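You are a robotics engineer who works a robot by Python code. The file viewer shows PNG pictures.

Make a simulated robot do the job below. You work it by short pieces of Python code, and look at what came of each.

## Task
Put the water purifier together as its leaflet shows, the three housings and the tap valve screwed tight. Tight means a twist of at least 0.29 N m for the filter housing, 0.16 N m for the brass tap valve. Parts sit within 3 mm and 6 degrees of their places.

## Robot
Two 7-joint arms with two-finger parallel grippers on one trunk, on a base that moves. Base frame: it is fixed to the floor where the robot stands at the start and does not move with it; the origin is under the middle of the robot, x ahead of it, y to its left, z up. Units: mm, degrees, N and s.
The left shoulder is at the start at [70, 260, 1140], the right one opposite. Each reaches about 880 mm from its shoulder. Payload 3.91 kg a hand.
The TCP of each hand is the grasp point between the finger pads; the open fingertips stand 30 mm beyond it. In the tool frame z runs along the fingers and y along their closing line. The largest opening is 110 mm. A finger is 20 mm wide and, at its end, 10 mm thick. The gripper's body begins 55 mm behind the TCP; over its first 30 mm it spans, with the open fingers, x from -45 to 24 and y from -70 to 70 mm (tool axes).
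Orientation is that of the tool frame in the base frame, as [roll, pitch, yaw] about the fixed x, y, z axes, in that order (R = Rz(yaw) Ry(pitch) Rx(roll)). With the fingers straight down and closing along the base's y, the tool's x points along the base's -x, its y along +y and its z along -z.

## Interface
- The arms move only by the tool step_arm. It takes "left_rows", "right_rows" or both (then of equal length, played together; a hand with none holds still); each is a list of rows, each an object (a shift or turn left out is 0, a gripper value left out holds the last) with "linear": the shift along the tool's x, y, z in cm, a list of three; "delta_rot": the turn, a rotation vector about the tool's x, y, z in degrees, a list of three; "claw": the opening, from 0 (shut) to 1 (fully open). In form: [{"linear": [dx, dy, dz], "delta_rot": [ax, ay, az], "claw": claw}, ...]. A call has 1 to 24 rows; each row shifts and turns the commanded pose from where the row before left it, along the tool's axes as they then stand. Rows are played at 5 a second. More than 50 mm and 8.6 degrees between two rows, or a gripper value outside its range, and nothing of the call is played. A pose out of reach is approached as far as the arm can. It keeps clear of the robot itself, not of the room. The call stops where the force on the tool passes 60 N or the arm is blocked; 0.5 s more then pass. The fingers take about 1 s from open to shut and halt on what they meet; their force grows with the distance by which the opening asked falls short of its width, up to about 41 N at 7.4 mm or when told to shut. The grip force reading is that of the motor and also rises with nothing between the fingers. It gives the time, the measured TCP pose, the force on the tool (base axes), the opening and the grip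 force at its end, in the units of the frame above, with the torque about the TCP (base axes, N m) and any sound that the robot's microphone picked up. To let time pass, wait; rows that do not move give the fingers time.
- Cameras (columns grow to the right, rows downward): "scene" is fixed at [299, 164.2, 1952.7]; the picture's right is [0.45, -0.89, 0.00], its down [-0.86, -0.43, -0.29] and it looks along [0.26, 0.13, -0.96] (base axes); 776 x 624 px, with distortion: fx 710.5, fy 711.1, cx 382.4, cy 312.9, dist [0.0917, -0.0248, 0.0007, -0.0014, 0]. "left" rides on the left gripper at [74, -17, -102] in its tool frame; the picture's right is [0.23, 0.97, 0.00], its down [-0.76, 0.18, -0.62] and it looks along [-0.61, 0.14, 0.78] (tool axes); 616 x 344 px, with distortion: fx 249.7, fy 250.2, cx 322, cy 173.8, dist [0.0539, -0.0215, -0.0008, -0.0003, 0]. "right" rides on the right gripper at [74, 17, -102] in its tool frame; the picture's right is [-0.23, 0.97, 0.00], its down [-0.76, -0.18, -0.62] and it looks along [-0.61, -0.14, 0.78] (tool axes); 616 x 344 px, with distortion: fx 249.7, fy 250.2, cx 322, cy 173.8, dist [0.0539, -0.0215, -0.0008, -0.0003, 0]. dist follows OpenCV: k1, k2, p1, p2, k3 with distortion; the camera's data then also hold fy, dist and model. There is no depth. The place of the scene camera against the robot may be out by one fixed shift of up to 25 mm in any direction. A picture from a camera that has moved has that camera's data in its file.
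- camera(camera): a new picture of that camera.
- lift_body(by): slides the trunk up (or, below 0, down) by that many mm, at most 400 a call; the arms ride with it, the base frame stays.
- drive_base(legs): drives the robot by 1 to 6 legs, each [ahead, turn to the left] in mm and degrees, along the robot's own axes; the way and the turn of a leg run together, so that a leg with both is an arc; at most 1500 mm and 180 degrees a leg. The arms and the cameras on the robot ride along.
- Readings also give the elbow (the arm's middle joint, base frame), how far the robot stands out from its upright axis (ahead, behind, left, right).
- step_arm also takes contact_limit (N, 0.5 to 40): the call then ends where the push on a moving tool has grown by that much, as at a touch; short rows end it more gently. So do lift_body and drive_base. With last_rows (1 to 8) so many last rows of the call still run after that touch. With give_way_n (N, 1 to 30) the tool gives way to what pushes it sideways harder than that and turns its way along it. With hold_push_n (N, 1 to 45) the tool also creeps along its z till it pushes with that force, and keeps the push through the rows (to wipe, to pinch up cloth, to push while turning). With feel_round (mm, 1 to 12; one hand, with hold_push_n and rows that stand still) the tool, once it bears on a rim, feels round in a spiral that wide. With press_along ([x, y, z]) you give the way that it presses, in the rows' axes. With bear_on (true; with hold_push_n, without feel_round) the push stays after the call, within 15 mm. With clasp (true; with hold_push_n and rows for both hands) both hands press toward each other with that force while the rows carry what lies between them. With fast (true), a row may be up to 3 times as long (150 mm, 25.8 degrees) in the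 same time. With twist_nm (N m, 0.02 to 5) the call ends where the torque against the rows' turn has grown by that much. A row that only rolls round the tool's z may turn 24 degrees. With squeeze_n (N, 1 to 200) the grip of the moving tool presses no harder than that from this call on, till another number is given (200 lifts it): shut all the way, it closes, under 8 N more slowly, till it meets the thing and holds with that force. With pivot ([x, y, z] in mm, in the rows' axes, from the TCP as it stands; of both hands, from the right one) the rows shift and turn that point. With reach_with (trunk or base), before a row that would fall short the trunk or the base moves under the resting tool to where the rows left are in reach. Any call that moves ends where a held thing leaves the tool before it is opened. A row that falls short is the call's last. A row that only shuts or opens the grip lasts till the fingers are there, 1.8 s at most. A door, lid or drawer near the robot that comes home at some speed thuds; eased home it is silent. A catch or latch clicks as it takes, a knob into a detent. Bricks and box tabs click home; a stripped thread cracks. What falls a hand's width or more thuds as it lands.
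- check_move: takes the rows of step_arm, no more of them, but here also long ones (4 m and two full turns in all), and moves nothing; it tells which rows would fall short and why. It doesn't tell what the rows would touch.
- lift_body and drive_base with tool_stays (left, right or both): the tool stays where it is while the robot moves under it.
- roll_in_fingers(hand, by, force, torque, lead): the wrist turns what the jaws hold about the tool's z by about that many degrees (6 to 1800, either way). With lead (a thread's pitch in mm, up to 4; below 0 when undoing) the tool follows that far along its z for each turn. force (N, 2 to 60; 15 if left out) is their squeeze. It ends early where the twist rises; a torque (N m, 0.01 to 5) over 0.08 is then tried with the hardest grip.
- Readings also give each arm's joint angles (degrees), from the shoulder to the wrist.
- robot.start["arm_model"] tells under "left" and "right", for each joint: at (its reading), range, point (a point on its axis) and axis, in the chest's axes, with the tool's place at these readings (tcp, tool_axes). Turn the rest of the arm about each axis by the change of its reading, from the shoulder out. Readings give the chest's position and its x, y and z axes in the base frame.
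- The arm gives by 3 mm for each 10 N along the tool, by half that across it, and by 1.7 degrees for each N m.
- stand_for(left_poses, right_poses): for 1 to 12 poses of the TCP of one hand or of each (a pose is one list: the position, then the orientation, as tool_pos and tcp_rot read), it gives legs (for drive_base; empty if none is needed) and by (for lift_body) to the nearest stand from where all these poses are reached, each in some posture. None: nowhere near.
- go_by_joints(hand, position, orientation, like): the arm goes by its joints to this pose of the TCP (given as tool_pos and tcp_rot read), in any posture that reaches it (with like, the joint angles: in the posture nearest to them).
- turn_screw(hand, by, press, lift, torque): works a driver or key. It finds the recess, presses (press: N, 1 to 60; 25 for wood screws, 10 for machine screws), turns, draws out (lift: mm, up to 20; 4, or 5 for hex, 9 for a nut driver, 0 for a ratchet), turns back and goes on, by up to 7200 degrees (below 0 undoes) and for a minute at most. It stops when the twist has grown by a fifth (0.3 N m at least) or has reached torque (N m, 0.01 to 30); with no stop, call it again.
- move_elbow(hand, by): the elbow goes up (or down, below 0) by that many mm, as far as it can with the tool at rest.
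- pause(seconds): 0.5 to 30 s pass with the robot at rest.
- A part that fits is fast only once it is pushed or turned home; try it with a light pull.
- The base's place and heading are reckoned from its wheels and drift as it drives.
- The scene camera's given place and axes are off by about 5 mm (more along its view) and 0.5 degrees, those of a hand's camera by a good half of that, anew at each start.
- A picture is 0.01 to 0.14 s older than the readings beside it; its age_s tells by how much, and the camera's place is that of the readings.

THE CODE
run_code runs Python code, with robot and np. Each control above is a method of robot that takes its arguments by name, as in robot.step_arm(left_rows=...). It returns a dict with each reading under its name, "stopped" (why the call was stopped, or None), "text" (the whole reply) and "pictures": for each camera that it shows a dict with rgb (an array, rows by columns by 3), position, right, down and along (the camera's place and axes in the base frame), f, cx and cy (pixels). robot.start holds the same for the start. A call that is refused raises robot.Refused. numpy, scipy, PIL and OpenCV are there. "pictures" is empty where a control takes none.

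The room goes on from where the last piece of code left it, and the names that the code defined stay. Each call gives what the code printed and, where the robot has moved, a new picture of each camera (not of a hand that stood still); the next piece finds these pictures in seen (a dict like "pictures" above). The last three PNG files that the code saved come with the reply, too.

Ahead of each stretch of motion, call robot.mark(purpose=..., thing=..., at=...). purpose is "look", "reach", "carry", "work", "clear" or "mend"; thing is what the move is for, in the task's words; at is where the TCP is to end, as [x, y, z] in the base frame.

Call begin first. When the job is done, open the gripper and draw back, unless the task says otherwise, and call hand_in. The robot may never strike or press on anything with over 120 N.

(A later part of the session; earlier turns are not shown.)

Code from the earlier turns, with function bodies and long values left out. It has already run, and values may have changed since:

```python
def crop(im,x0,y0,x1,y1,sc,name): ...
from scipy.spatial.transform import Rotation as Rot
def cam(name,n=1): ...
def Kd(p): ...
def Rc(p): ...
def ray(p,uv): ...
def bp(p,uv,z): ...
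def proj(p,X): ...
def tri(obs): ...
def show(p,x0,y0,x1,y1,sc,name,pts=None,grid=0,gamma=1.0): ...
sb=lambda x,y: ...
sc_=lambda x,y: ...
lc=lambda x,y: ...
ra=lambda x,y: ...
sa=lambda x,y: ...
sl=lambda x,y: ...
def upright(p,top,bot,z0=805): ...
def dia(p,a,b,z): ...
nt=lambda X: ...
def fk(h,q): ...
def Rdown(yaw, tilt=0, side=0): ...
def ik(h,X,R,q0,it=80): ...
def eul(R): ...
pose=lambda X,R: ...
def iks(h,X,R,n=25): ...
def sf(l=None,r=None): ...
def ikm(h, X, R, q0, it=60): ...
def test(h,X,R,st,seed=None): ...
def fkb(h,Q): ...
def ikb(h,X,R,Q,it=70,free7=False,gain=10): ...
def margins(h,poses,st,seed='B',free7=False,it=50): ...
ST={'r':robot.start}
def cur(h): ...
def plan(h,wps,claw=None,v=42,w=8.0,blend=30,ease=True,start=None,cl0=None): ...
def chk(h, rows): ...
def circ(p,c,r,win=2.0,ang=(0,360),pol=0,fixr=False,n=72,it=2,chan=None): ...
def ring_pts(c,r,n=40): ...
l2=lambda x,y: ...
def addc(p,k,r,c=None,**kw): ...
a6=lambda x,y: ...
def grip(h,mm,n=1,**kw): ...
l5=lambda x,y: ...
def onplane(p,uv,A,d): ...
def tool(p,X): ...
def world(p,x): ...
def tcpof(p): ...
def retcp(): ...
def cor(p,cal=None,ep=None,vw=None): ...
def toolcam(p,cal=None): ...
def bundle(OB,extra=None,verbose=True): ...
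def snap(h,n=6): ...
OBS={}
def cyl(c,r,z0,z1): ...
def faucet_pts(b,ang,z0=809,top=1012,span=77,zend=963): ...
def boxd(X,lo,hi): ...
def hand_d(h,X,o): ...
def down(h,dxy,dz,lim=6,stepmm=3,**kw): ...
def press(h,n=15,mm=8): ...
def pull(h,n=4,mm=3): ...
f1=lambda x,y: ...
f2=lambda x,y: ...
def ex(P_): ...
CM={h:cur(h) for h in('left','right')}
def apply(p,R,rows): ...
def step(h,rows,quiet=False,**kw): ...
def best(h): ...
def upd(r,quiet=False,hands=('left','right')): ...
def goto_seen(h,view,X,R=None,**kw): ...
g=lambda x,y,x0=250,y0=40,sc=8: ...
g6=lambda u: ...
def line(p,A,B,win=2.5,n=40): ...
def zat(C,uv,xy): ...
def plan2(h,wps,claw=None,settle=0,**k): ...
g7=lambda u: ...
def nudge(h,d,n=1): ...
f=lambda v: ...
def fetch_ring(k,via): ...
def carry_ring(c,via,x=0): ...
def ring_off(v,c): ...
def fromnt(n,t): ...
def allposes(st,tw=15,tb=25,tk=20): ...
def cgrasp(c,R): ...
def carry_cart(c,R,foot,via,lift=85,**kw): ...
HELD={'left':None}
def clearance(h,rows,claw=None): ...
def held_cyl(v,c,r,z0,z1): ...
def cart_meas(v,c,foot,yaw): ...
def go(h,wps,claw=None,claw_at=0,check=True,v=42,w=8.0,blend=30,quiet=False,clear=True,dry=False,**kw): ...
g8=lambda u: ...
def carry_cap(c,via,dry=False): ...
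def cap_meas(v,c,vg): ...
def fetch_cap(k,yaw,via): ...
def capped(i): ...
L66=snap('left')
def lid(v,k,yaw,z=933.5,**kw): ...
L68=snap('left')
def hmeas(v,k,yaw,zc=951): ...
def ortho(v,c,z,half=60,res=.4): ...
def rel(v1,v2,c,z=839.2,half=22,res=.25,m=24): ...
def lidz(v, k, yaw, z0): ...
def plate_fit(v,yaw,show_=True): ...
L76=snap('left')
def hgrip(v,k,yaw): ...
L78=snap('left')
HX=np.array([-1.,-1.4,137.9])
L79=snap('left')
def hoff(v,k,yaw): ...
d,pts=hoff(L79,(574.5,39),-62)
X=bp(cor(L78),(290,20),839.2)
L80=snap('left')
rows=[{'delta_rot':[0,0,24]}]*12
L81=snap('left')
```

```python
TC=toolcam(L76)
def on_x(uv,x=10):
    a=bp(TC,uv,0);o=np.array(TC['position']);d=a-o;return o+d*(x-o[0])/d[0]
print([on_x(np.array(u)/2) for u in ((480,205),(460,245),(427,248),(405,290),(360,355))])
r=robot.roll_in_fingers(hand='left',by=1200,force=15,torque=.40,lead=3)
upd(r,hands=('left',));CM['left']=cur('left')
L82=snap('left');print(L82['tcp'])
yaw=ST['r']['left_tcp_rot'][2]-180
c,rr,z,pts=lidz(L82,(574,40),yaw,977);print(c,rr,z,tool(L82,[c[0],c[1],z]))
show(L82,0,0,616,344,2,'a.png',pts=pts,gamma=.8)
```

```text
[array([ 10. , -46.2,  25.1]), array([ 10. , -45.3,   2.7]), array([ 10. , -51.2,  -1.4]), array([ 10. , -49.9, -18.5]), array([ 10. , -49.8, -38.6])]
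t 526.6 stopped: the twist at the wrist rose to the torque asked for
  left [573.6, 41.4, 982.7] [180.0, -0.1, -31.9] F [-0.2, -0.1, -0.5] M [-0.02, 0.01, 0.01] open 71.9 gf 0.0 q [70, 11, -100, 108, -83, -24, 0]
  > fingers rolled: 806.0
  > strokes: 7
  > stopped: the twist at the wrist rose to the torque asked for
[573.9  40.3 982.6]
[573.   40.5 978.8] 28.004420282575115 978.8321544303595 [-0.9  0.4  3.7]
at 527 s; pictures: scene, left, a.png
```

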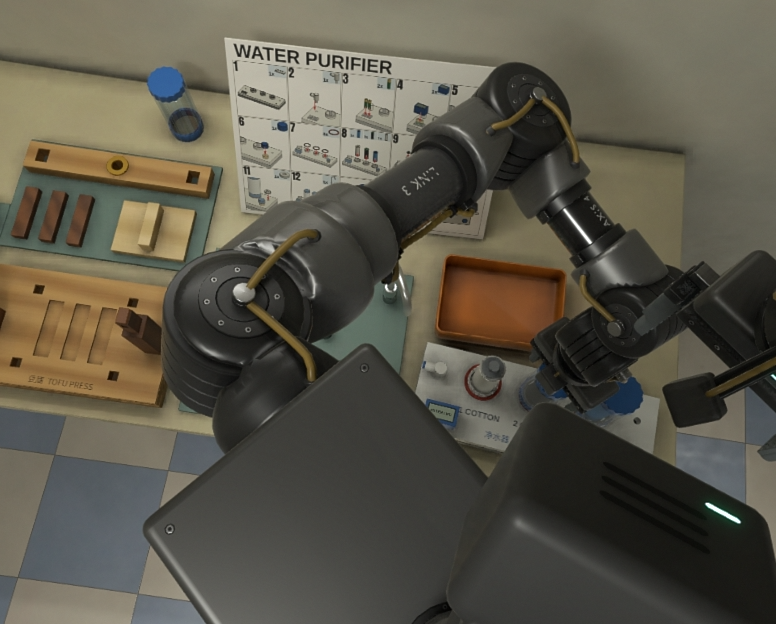

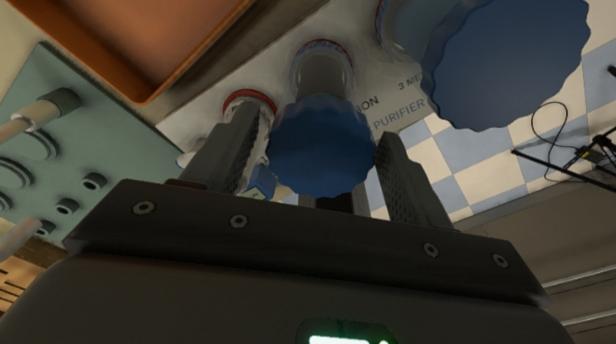

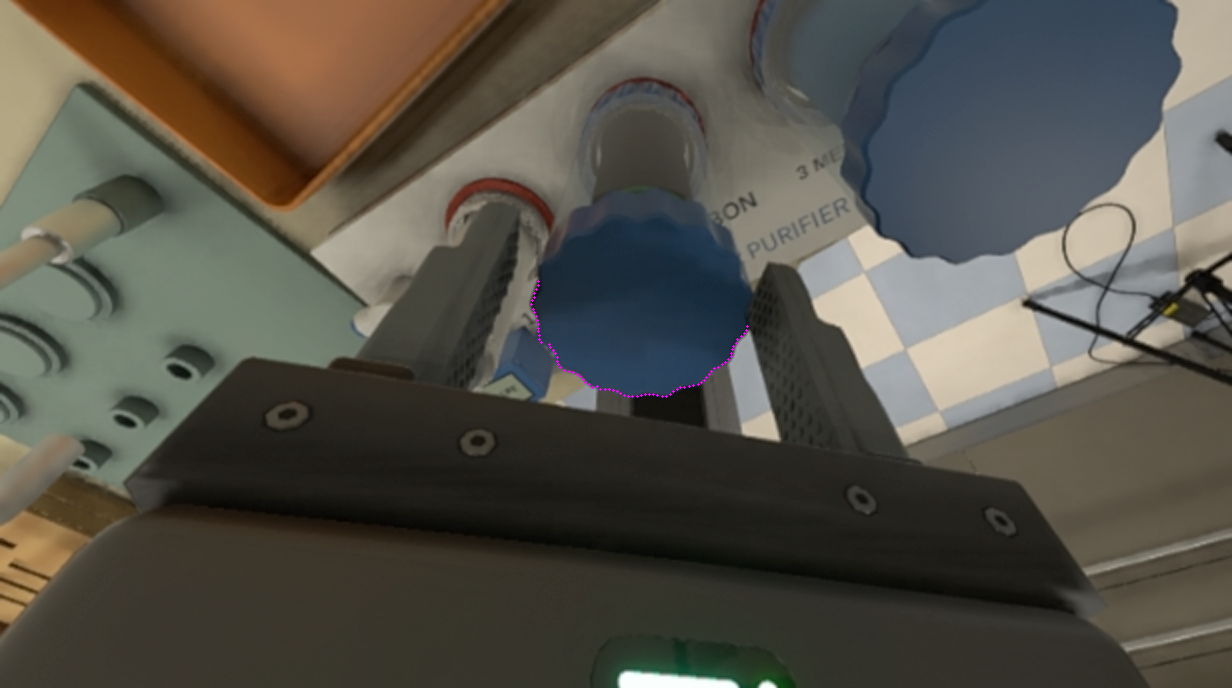

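```python
for v,a in ((L81,(-90,110)),(L82,(110,300))):
    for z in (976,979,982):
        c,rr,res,pts=circ(cor(v),[590.7,-44,z],28.2,win=4,chan=[-1,0,1],pol=-1,ang=a,it=3,n=144);print(z,c,round(rr,2),round(res,2))
H2=cyl((573.5,40),29.5,843,980);HELD.pop('left',None);hC=OBS.pop('hC')
print(OBS['leaflet'][OBS['leaflet'][:,2]>1050][[0,-1]], OBS['leaflet'].min(0),OBS['leaflet'].max(0))
p,R=best('left')
wp=[(p+[0,0,58],None),([690,200,1095],Rdown(-170)),([700,450,1110],Rdown(-125)),([725,700,1100],Rdown(-80)),([758,786.5,990],Rdown(-55))]
go('left',wp,dry=True,blend=60)
```

```text
976 [593.9 -45.2 976. ] 29.48 0.5
979 [591.6 -43.7 979. ] 28.69 0.49
982 [589.3 -42.2 982. ] 27.92 0.46
976 [589.9 -45.7 976. ] 29.16 0.55
979 [591.  -44.1 979. ] 27.96 0.5
982 [592.5 -42.4 982. ] 27.22 0.49
[[ 798.4  669.1 1060. ]
 [ 936.6  272.1 1060. ]] [651.  221.8 808.3] [ 936.6  669.1 1060. ]
23 every row is in reach
clearance {'c1': 32, 'h3': 19, 'wall': 8}
at 527 s; pictures: scene
```

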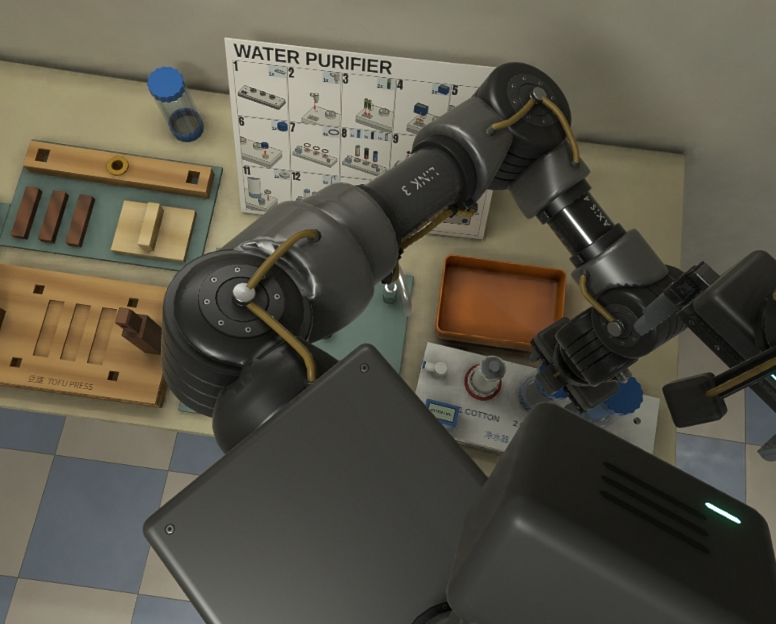

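```python
for yaw in (-110,-90,-70,-55,-40,-20,0,13):
    R=Rdown(yaw);out={}
    for z in (938,1000,1100):
        for n_ in ('wall','leaflet'):
            d=hand_d('left',(OBS[n_]-[758,786.5,z])@R,73).min();out[n_]=min(out.get(n_,999),int(d))
    print(yaw,out)
W=OBS['wall'];print((W[:,:2]@[np.cos(np.radians(12.6)),np.sin(np.radians(12.6))]).min())
```

```text
-110 {'wall': 0, 'leaflet': 36}
-90 {'wall': 0, 'leaflet': 53}
-70 {'wall': 0, 'leaflet': 60}
-55 {'wall': 0, 'leaflet': 52}
-40 {'wall': 0, 'leaflet': 36}
-20 {'wall': 0, 'leaflet': 30}
0 {'wall': 0, 'leaflet': 45}
13 {'wall': 0, 'leaflet': 51}
935.519462290788
at 527 s; pictures: none, as the robot has not moved
```

```python
S=snap('scene');show(S,0,20,260,180,4.5,'a.png',grid=20,gamma=.8)
print(W.min(0),W.max(0));u=np.linalg.svd(W[:,:2]-W[:,:2].mean(0))[2];print(u,(W[:,:2]@u[1]).mean(),np.array([758,786.5])@u[1])
show(L76,380,0,616,260,4,'b.png',grid=20,gamma=.7)
```

```text
[695.3 -56.4 810. ] [1103.5 1177.9 1385. ]
[[-0.3  0.9]
 [-0.9 -0.3]] -1030.0000000000002 -966.6195786709272
at 527 s; pictures: a.png, b.png
```

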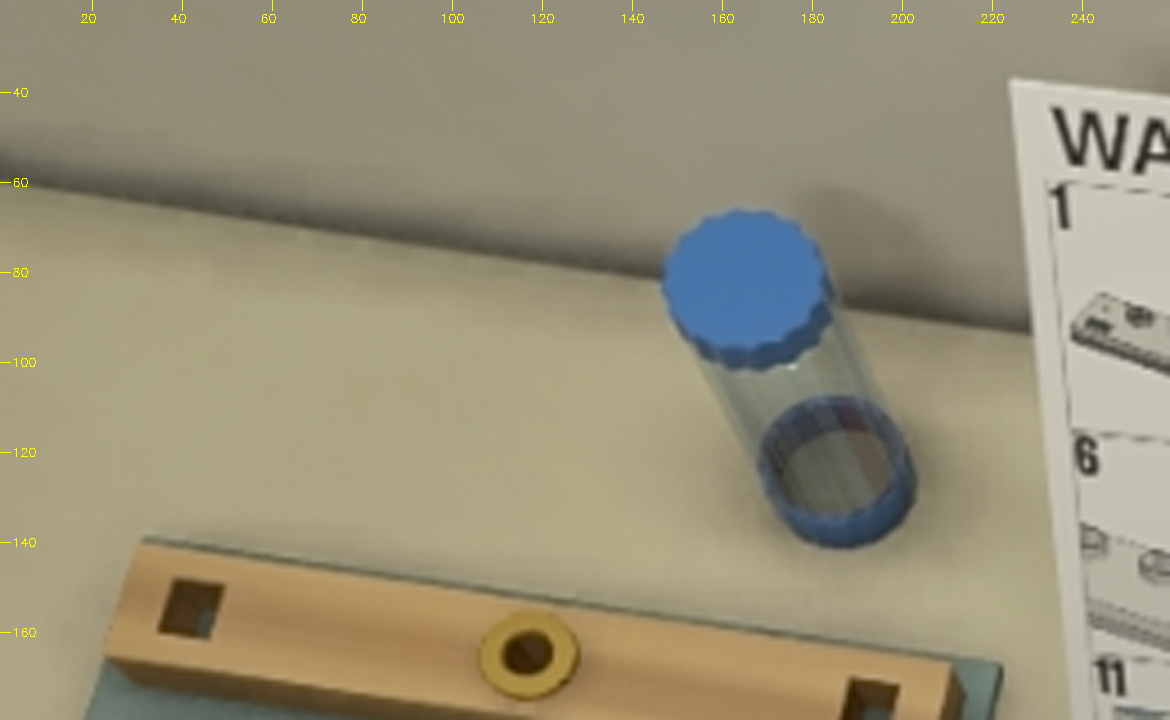

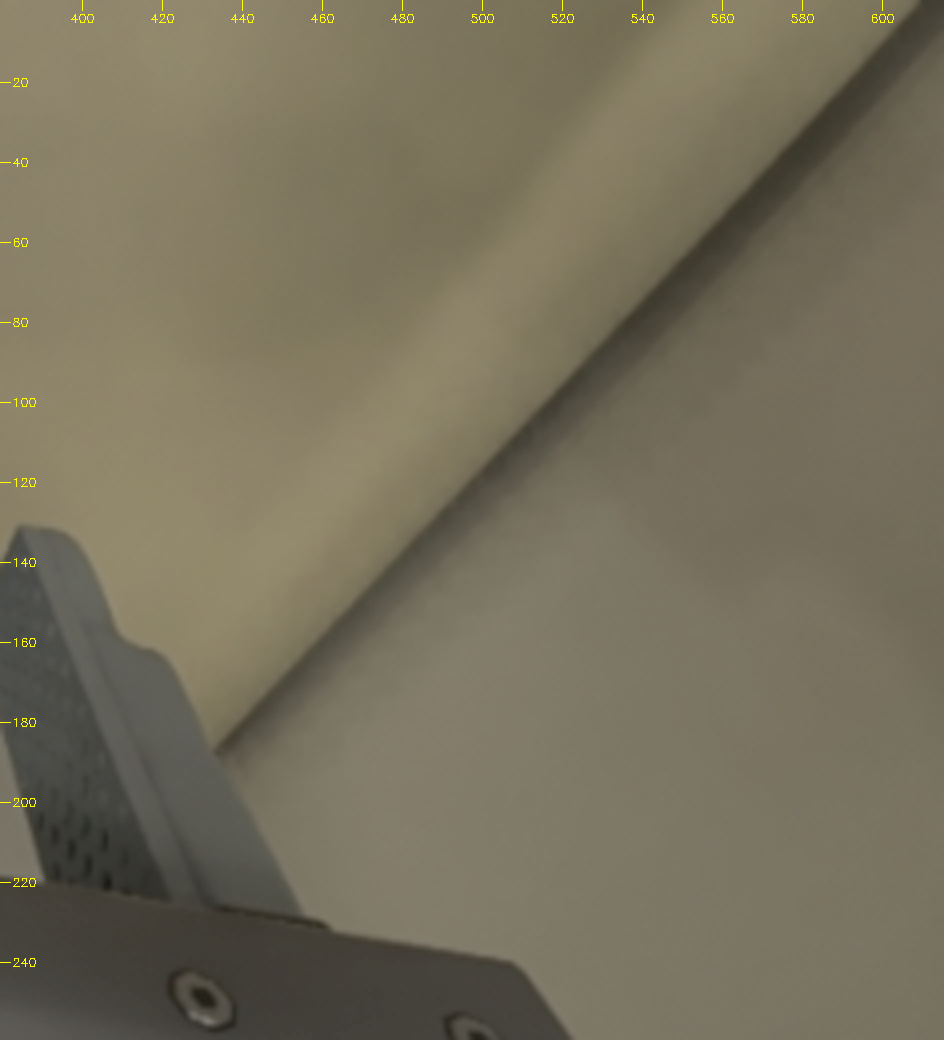

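```python
C=cor(S);E=np.array([bp(C,u,801) for u in ((0,60.3),(60,69.3),(146,82),(228,93.5))]+[bp(cor(L76),u,801) for u in ((436,186),(500,115),(606,3))]);print(E)
u=np.linalg.svd(E[:,:2]-E[:,:2].mean(0))[2];N=u[1]*np.sign(u[1][0]);print(N,np.degrees(np.arctan2(N[1],N[0])),E[:,:2]@N)
c,rr,res,pts=circ(C,[758,786.5,933.5],28.2,win=6,chan=[-1,0,1],pol=-1,ang=(-60,130),it=3,n=144,fixr=True);print(c,res,c[:2]@N)
print('leaflet top',bp(C,(224,37),1060)[:2]@N, 'hA',np.array([844,15.5])@N)
show(L66,380,0,616,260,4,'b.png',grid=20,gamma=.6)
show(L68,280,120,560,260,4,'a.png',grid=20,gamma=.6)
```

```text
[[ 724.  1146.3  801. ]
 [ 756.6 1044.1  801. ]
 [ 804.   896.   801. ]
 [ 850.1  753.6  801. ]
 [1093.8   -7.4  801. ]
 [1051.5  108.5  801. ]
 [1014.9  226.2  801. ]]
[1.  0.3] 17.62307059010052 [1037.  1037.2 1037.5 1038.4 1040.2 1035.  1035.7]
[757.7 785.8 933.5] 0.2032733001315563 960.0103155929542
leaflet top 965.2294216639078 hA 809.0827820427218
at 527 s; pictures: b.png, a.png
```

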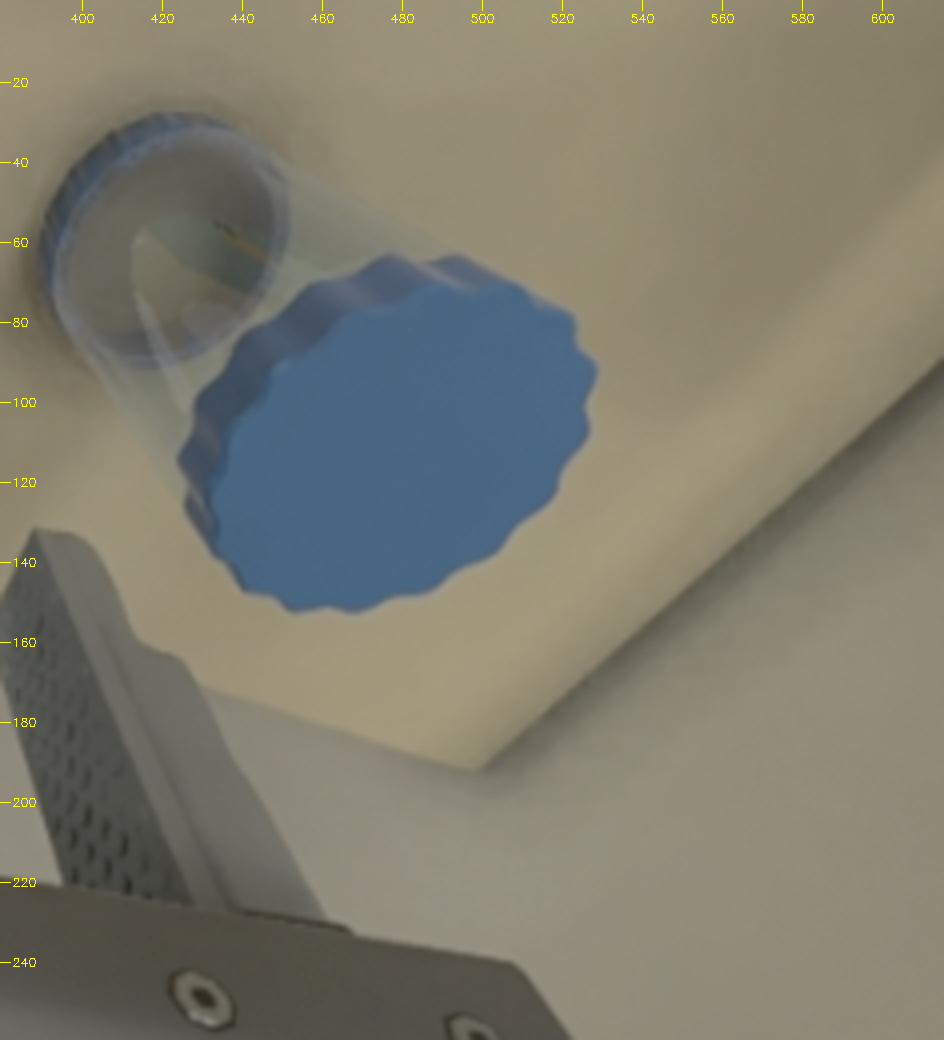

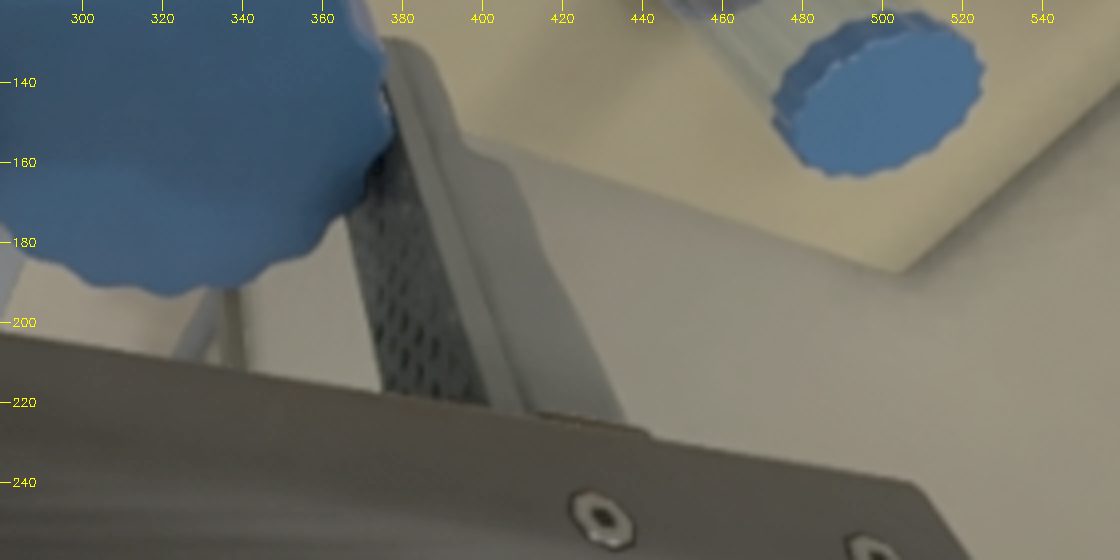

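```python
am=robot.start['arm_model']['left']
print({k:(v if k!='joints' else None) for k,v in am.items()} if isinstance(am,dict) else am)
if isinstance(am,dict) and 'joints' in am:
    for j in am['joints']: print(j)
show(L66,290,135,360,215,12,'b.png',grid=10,gamma=.6)
p,R=cur('left');pts=np.concatenate([proj(C,ring_pts([p[0],p[1],p[2]+dz],60,90)) for dz in (110,200,290)])
show(S,480,200,720,440,4.2,'a.png',pts=pts,gamma=.6)
```

```text
{'at': [-16.77, 140.2, 17.11, 106.41, -65.95, 42.75, 131.49], 'range': [[-66.0, 170.0], [-23.0, 147.0], [-147.0, 147.0], [2.0, 144.0], [-84.0, 84.0], [-115.0, 115.0], [-172.0, 172.0]], 'point': [[69.8, 187.6, 0.1], [69.8, 259.9, 0.1], [95.0, 332.6, 83.7], [183.7, 495.1, 275.6], [400.1, 419.9, 227.2], [435.0, 459.3, 170.3], [435.0, 459.3, 115.3]], 'axis': [[0.0, -1.0, -0.0002], [0.9575, 0.0001, -0.2884], [-0.2215, -0.64, -0.7357], [0.1054, 0.7344, -0.6705], [-0.4864, -0.5501, -0.6789], [-0.7491, 0.6624, 0.0], [-0.0001, -0.0001, 1.0]], 'slides': [False, False, False, False, False, False, False], 'tcp': [435.0, 459.3, -19.7], 'tool_axes': [[-1.0, -0.0002, -0.0001], [-0.0002, 1.0, 0.0001], [0.0001, 0.0001, -1.0]]}
at 527 s; pictures: b.png, a.png
```

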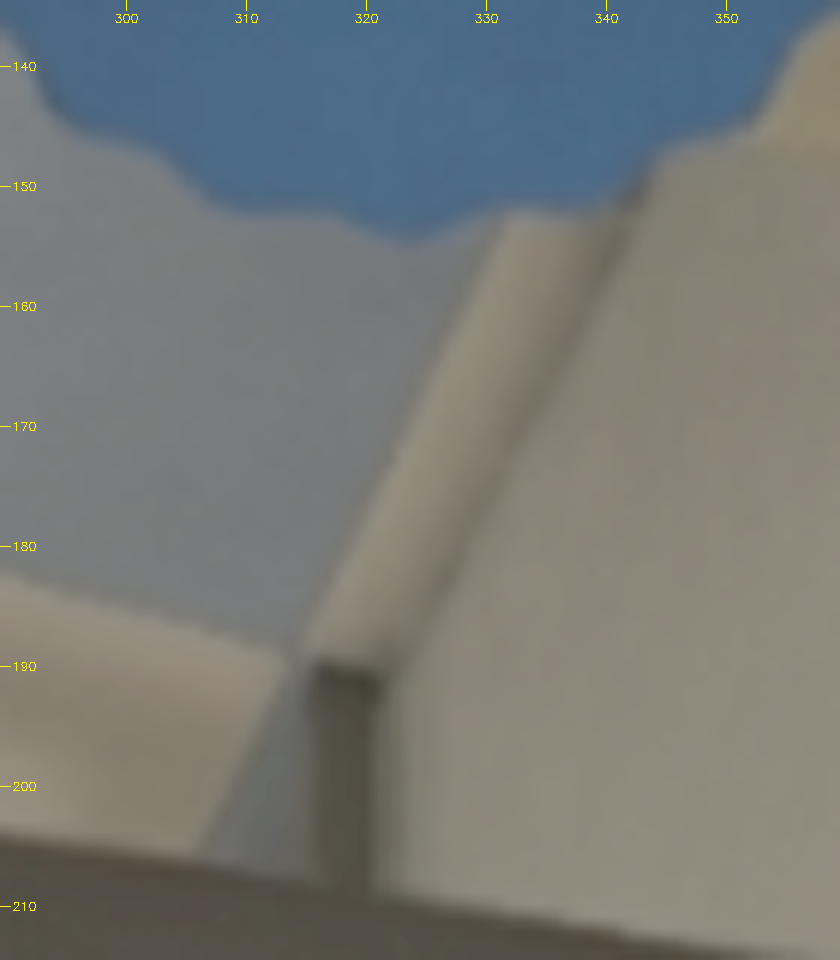

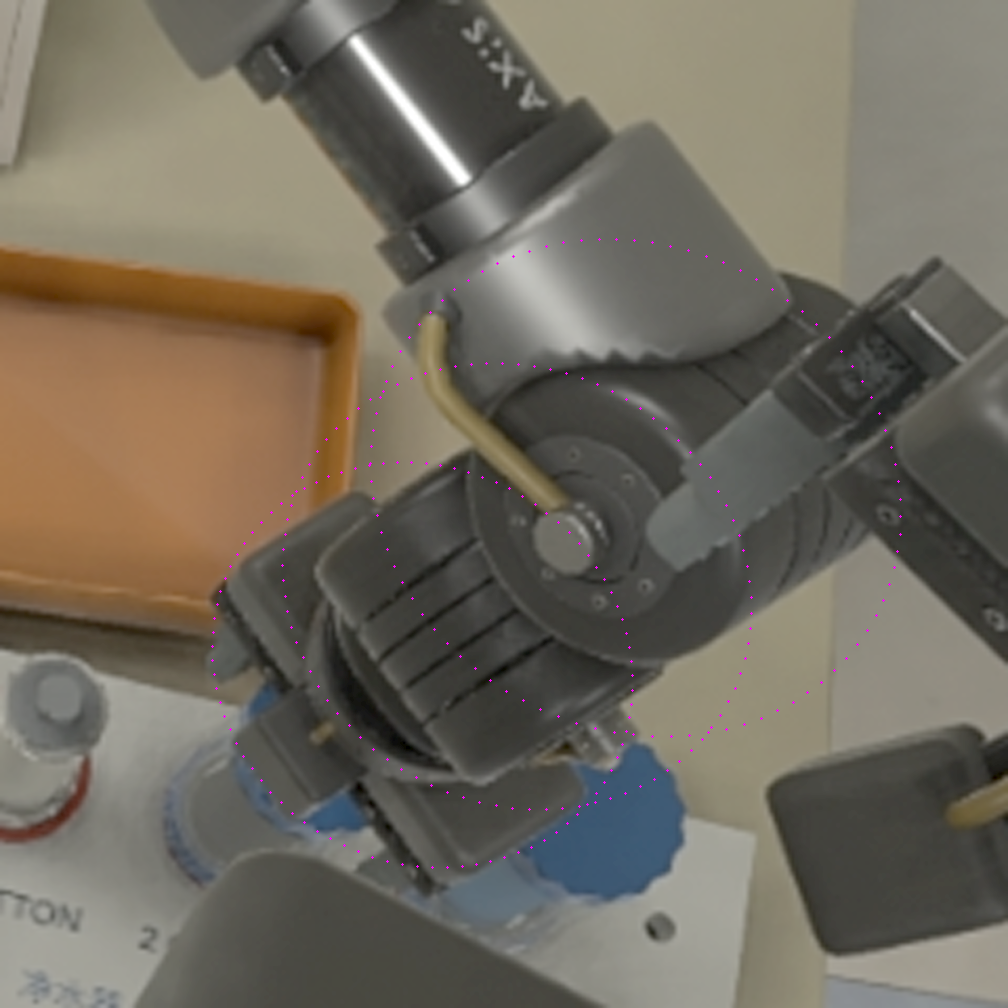

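```python
for u in ((343,151),(333,171),(323,189)): X=bp(cor(L66),u,0);print(X,X[:2]@N)
tv=np.array([-N[1],N[0]])
OBS['wall']=np.array([np.r_[N*1040+tv*s,z] for s in np.arange(-400,900,15) for z in np.arange(810,1400,25)])
p,R=best('left')
for yawC in (17,0):
    wp=[(p+[0,0,58],None),([690,200,1095],Rdown(-160)),([690,450,1105],Rdown(-90)),([690,690,1080],Rdown(-20)),([750,783.5,992],Rdown(yawC))]
    go('left',wp,dry=True,blend=60)
```

```text
[1248.1 -493.8    0. ] 1040.03963746451
[1291.4 -627.9    0. ] 1040.6617252147719
[1330.7 -768.     0. ] 1035.7601696931106
31 every row is in reach
clearance {'c1': 32, 'h3': 19}
30 every row is in reach
clearance {'c1': 32, 'h3': 19, 'wall': 36}
at 527 s; pictures: scene
```

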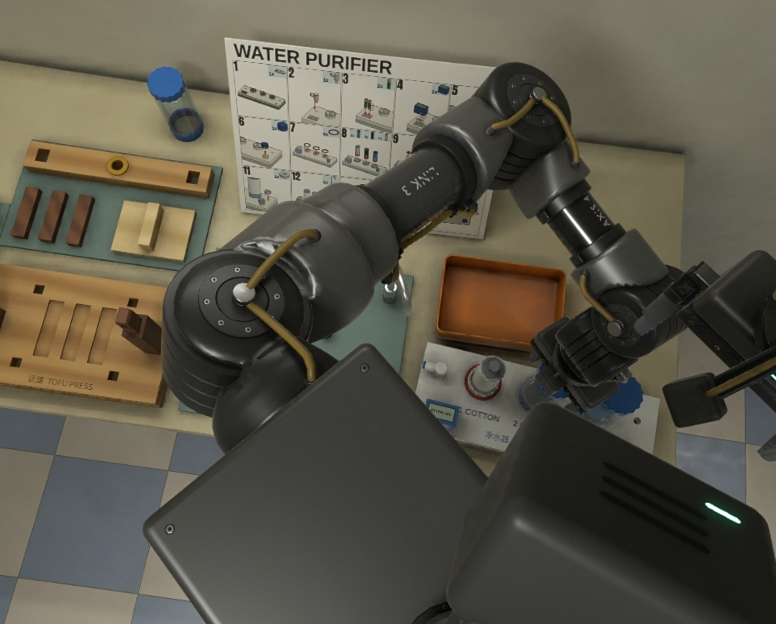

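```python
def clearance(h,rows,claw=None):
    p,R=best(h);o=ST['r'][h+'_opening'];out={};H=HELD.get(h)
    for i,r in enumerate(rows):
        dp=R@np.array(r.get('linear',[0,0,0]))*10/3;dR=Rot.from_rotvec(np.radians(r.get('delta_rot',[0,0,0]))/3).as_matrix()
        for k in range(3):
            p=p+dp;R=R@dR
            if claw is not None: o+=np.clip(claw-o,-7,7)
            for n_,X in OBS.items():
                Y=(X-p)@R;d=hand_d(h,Y,o).min()
                if d<40: out[n_]=min(out.get(n_,999),int(d))
                if H is not None:
                    Y=Y[np.linalg.norm(Y-H.mean(0),axis=1)<200]
                    if len(Y):
                        d=np.linalg.norm(Y[:,None]-H[None],axis=2).min()
                        if d<30: out['held-'+n_]=min(out.get('held-'+n_,999),int(d))
    return out
wp=[(p+[0,0,58],None),([690,200,1095],Rdown(-160)),([690,450,1105],Rdown(-90)),([690,690,1080],Rdown(-20)),([752,784,990],Rdown(17))]
go('left',wp,dry=True,blend=60)
print(clearance('left',plan2('left',wp,blend=60)[:4]))
OBS['h2']=H2;print(clearance('left',plan2('left',wp,blend=60)));OBS.pop('h2');print()
```

```text
31 every row is in reach
clearance {'c1': 32, 'h3': 19, 'leaflet': 26, 'wall': 20}
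{'c1': 32, 'h3': 19}
{'c1': 32, 'h3': 19, 'h2': 5, 'leaflet': 26, 'wall': 20}
at 527 s; pictures: scene
```

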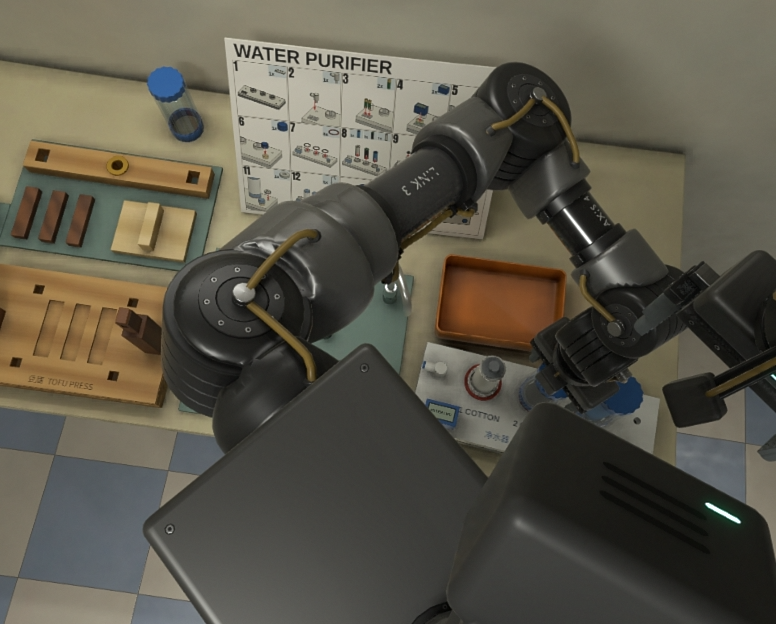

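```python
robot.mark(purpose='reach',thing='filter housing',at=[757.7,785.8,939])
wp=[(p+[0,0,68],None),([690,200,1100],Rdown(-160)),([685,450,1110],Rdown(-90)),([685,690,1085],Rdown(-22)),([753,784.3,990],Rdown(17))]
rows=plan2('left',wp,blend=60,w=11,v=42);print(len(rows),clearance('left',rows))
assert len(rows)<=24
r=step('left',rows,fast=True)
OBS['h2']=H2
L83=snap('left');c,rr,res,pts=lid(L83,(757.7,785.8),17);print(c,rr,res,L83['tcp'])
show(L83,0,0,616,344,2,'a.png',pts=pts)
```

```text
24 {'c1': 32, 'h3': 19, 'leaflet': 27, 'wall': 19}
t 531.9 stopped: no
  left [752.4, 784.7, 990.2] [179.9, 0.1, -162.9] F [0.5, 0.0, 0.5] M [0.0, -0.01, -0.02] open 71.9 gf 0.1 q [66, 81, -118, 46, -45, 30, 110]
   landed off [-0.6  0.4  0.2] [ 0.1 -0.1  0.1]
[759.  784.7 933.5] 28.40166381583837 0.41551915507023196 [751.5 784.4 990.6]
at 532 s; pictures: scene, left, a.png
```

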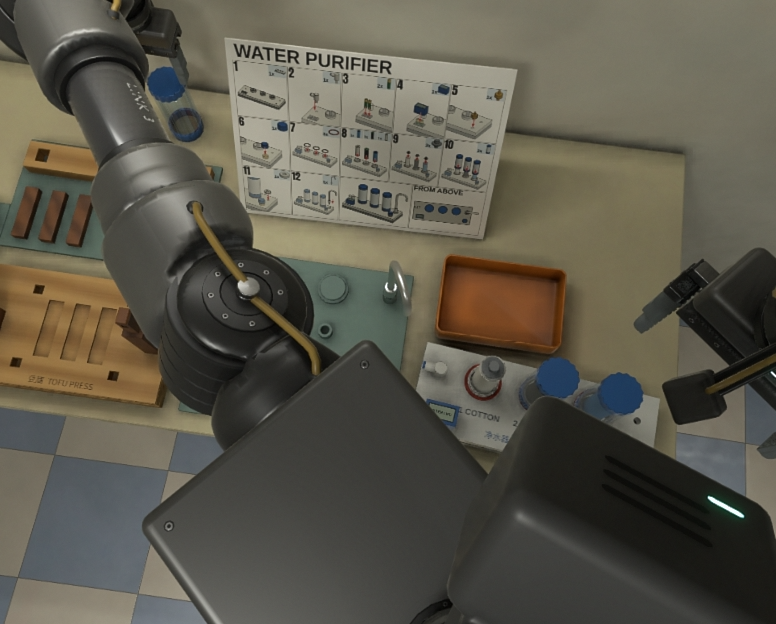

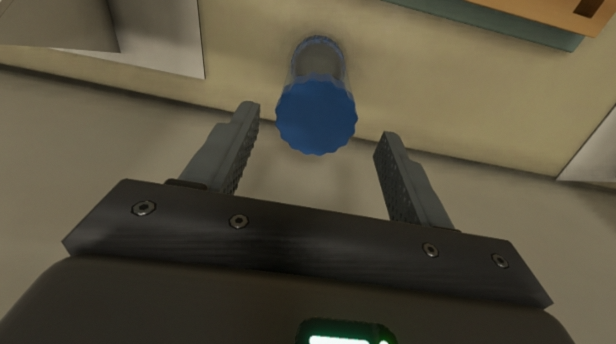

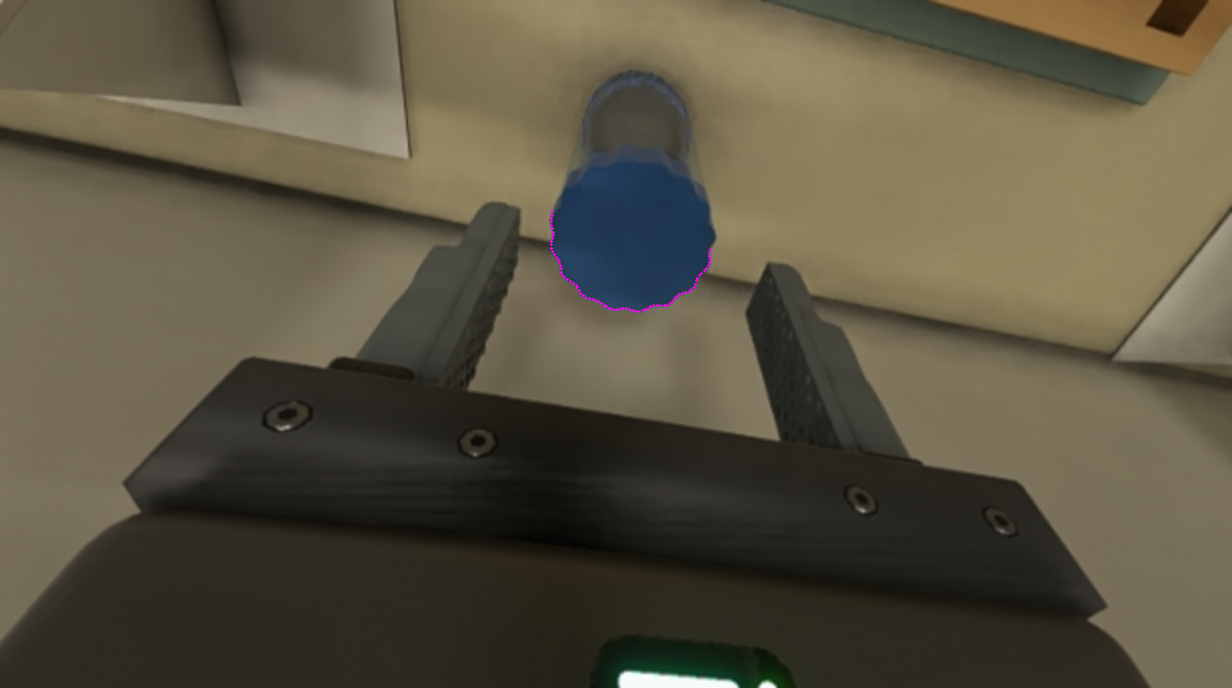

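```python
r=goto_seen('left',L83,[758.3,784.5,939],Rdown(17),v=22)
r=grip('left',0,squeeze_n=30)
L84=snap('left');a,b,pts=hgrip(L84,(758.5,784.7),17)
show(L84,240,20,400,200,5,'a.png',pts=pts,gamma=.8)
```

```text
clearance {'wall': 12}
t 533.7 stopped: no
  left [759.2, 786.4, 938.4] [-180.0, 0.1, -163.0] F [-1.0, -0.4, -0.9] M [0.01, 0.0, -0.01] open 71.9 gf 0.1 q [51, 73, -117, 35, -33, 38, 118]
   landed off [-0.4  1.9 -0.1] [ 0.  -0.1 -0. ]
t 535.3 stopped: no
  left [758.9, 786.5, 937.9] [-179.9, 0.0, -162.9] F [-0.2, -0.4, -0.2] M [-0.01, -0.02, 0.01] open 56.9 gf 24.7 q [51, 73, -117, 35, -33, 38, 118]
lid [758.  785.9 933.5] 28.48285347450764 0.4531551498227486 [ 0.2 -0.   4.7]
foot [759.2 786.3 800.5] 29.5 0.20404972669695454 [ -1.    0.3 137.7]
at 535 s; pictures: scene, left, a.png
```

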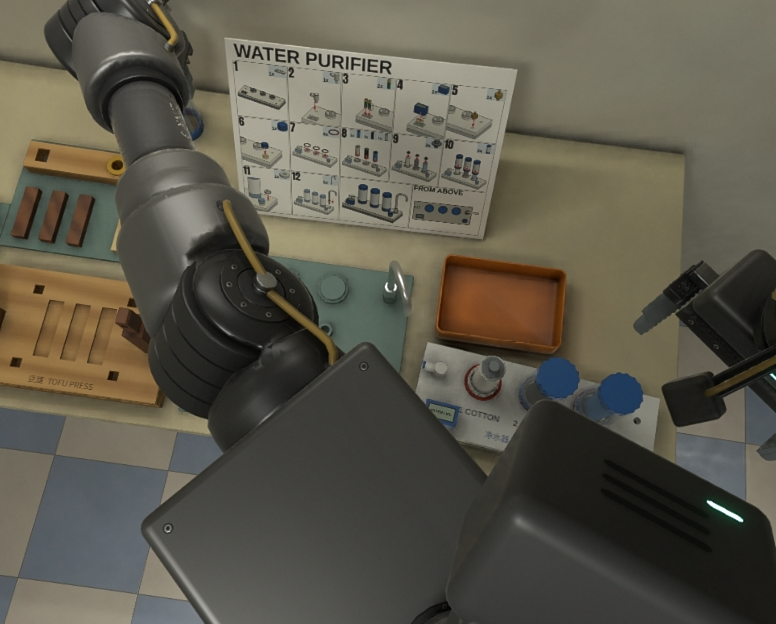

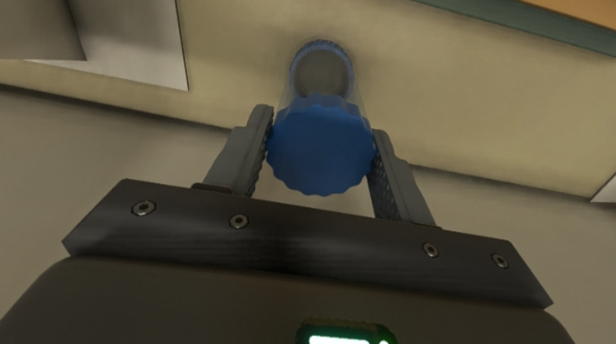

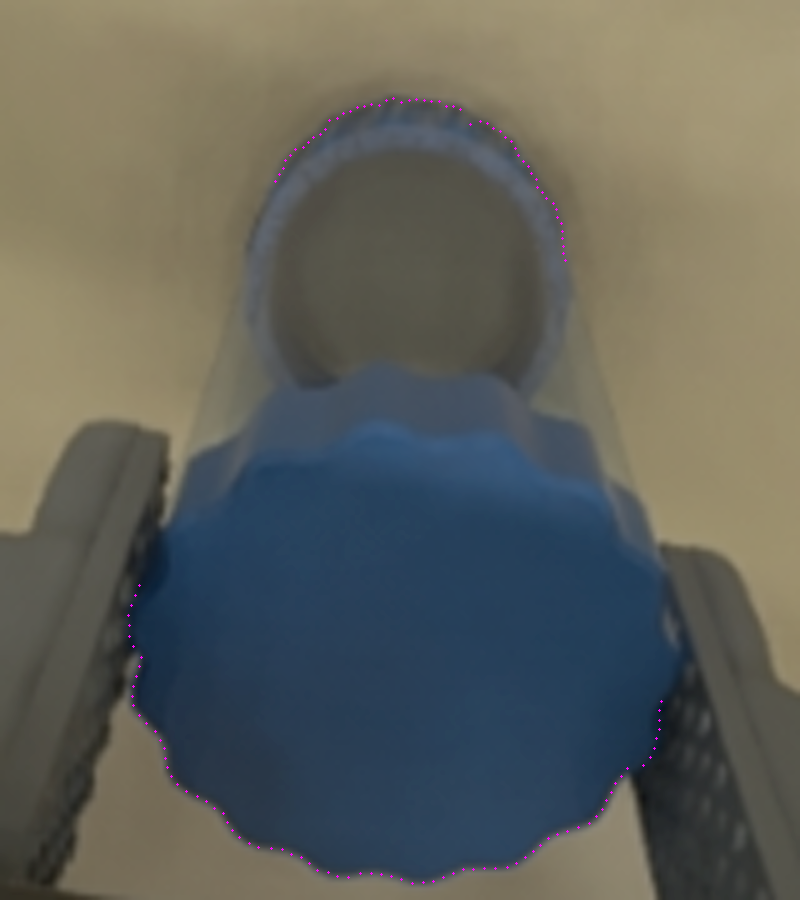

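```python
HELD['left']=held_cyl(L84,[758.5,786],30,801,933)
HX=np.array([-.9,.3,137.7]);yaw=-72;R=Rdown(yaw);T=np.array([556.6,124,974])-R@HX
p,_=best('left')
wp=[(p+[-10,-3,70],None),([670,690,1105],Rdown(5)),([715,400,1116],Rdown(-25)),([705,215,1116],Rdown(-50)),(T,R)]
go('left',wp,dry=True,blend=70,v=44)
print(chk('left',plan2('left',wp+[(T+[0,0,12],None)],blend=70,v=60)))
```

```text
21 every row is in reach
clearance {'wall': 14, 'held-c1': 15, 'held-h2': 28}
every row is in reach
at 535 s; pictures: scene
```

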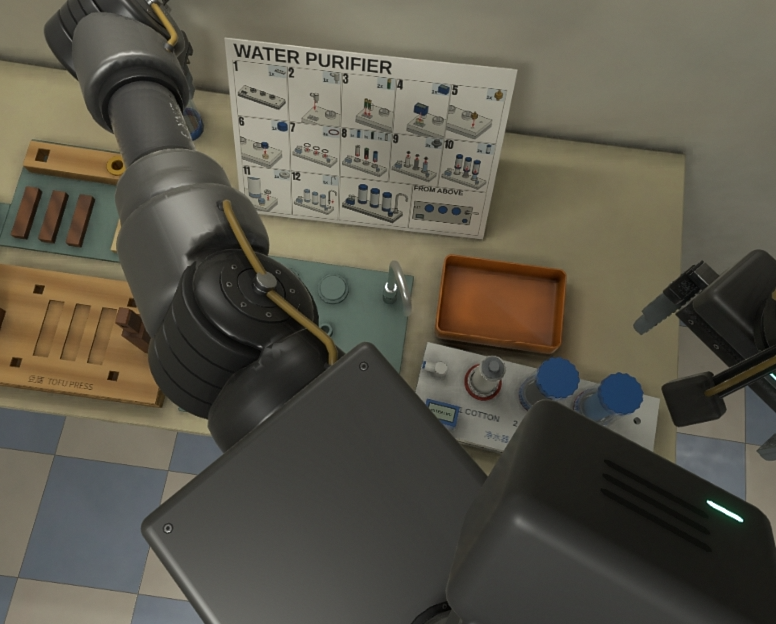

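```python
robot.mark(purpose='carry',thing='filter housing',at=[T[0],T[1],990.5])
r=go('left',wp,blend=70,v=42)
L85=snap('left');m=hmeas(L85,(556.5,124),yaw)
print(world(L85,HX));show(L85,270,10,380,110,9,'b.png',gamma=.7,pts=m['pts'])
```

```text
clearance {'wall': 14, 'held-leaflet': 29, 'held-c1': 15, 'held-h2': 28}
t 540.9 stopped: no
  left [553.1, 122.5, 1111.4] [-179.9, 0.2, 108.2] F [0.4, -0.9, 0.0] M [-0.02, 0.0, 0.0] open 56.9 gf 24.2 q [99, 14, -114, 140, -69, -11, 164]
   landed off [-2.9 -2.3 -0.3] [-0.2  0.   0.2]
ring [556.3 123.  841.5] 29.056148575961426 0.1025381101589744
foot inner [553.8 119.8 989.4] 25.593288215006847 0.25195292234623423 [ -2.   -0.  121.8]
foot outer [553.  122.1 989.4] 28.970503040721557 0.2788171067840075 [  0.5  -0.1 121.8]
[553.8 120.9 973.6]
at 541 s; pictures: scene, left, b.png
```

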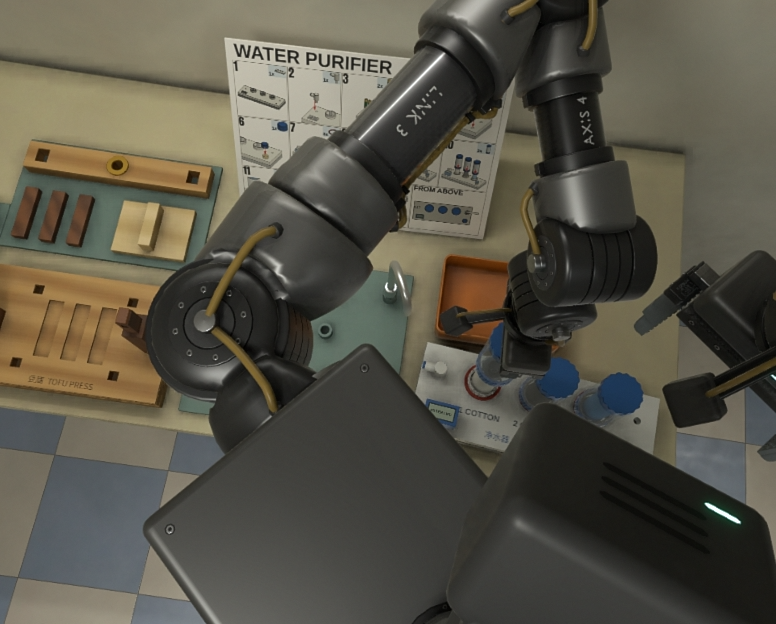

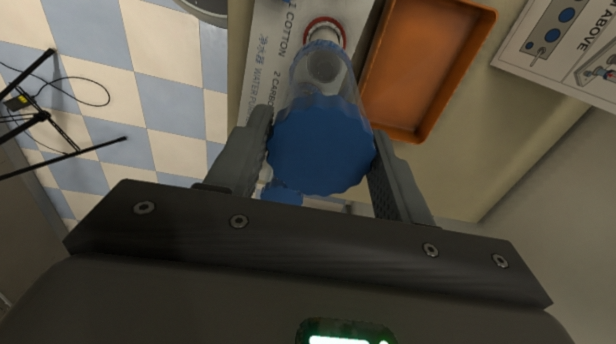

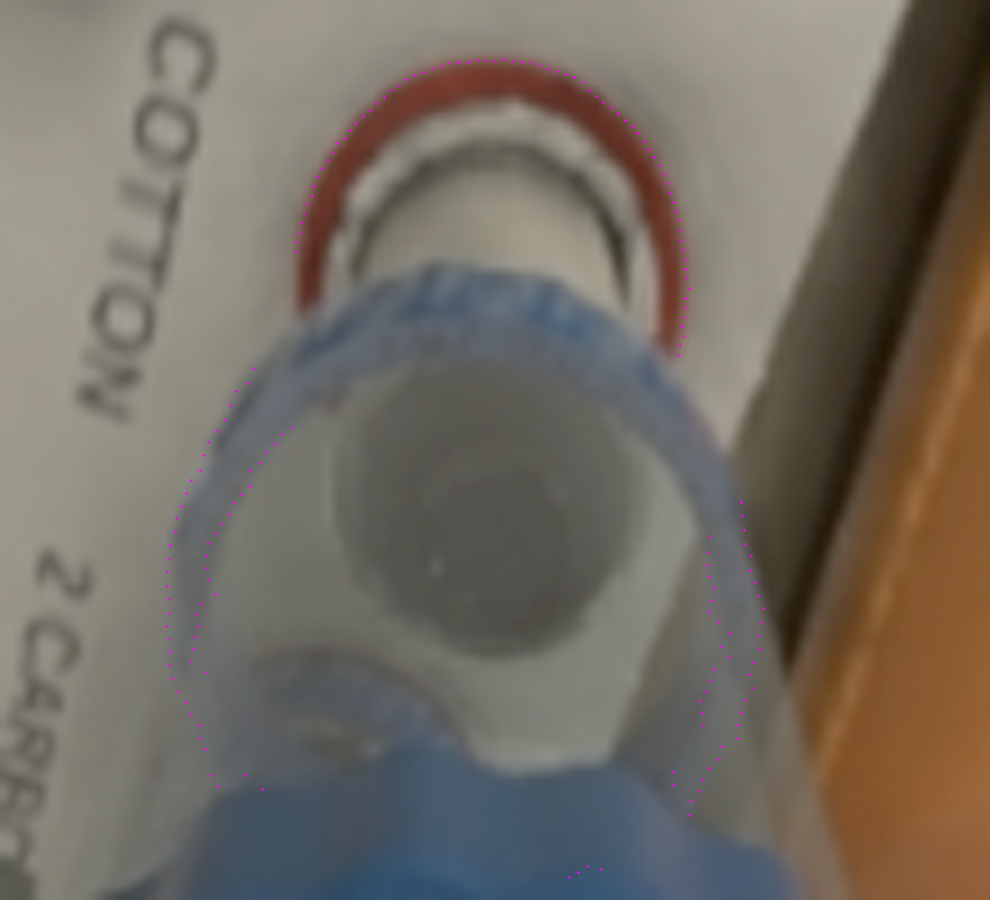

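```python
OBS.pop('c1')
r=down('left',np.array([1.2,1.1]),110,lim=5,stepmm=8)
L86=snap('left')
d,pts=hoff(L86,(556.3,123.5),yaw)
show(L86,270,10,380,110,9,'b.png',gamma=.7,pts=pts)
```

```text
t 546.1 stopped: no
  left [556.2, 124.7, 1002.7] [-179.9, 0.1, 108.1] F [0.7, 0.2, -1.2] M [-0.02, 0.0, -0.04] open 56.9 gf 24.4 q [83, 15, -121, 127, -66, -25, 151]
   landed off [-0.  -0.4  1.6] [-0.   0.1  0. ]
ring [556.3 124.6 841.5] 0.10032722536583982 foot [556.5 122.8 864.8] off [-0.2  1.8]
at 546 s; pictures: scene, left, b.png
```

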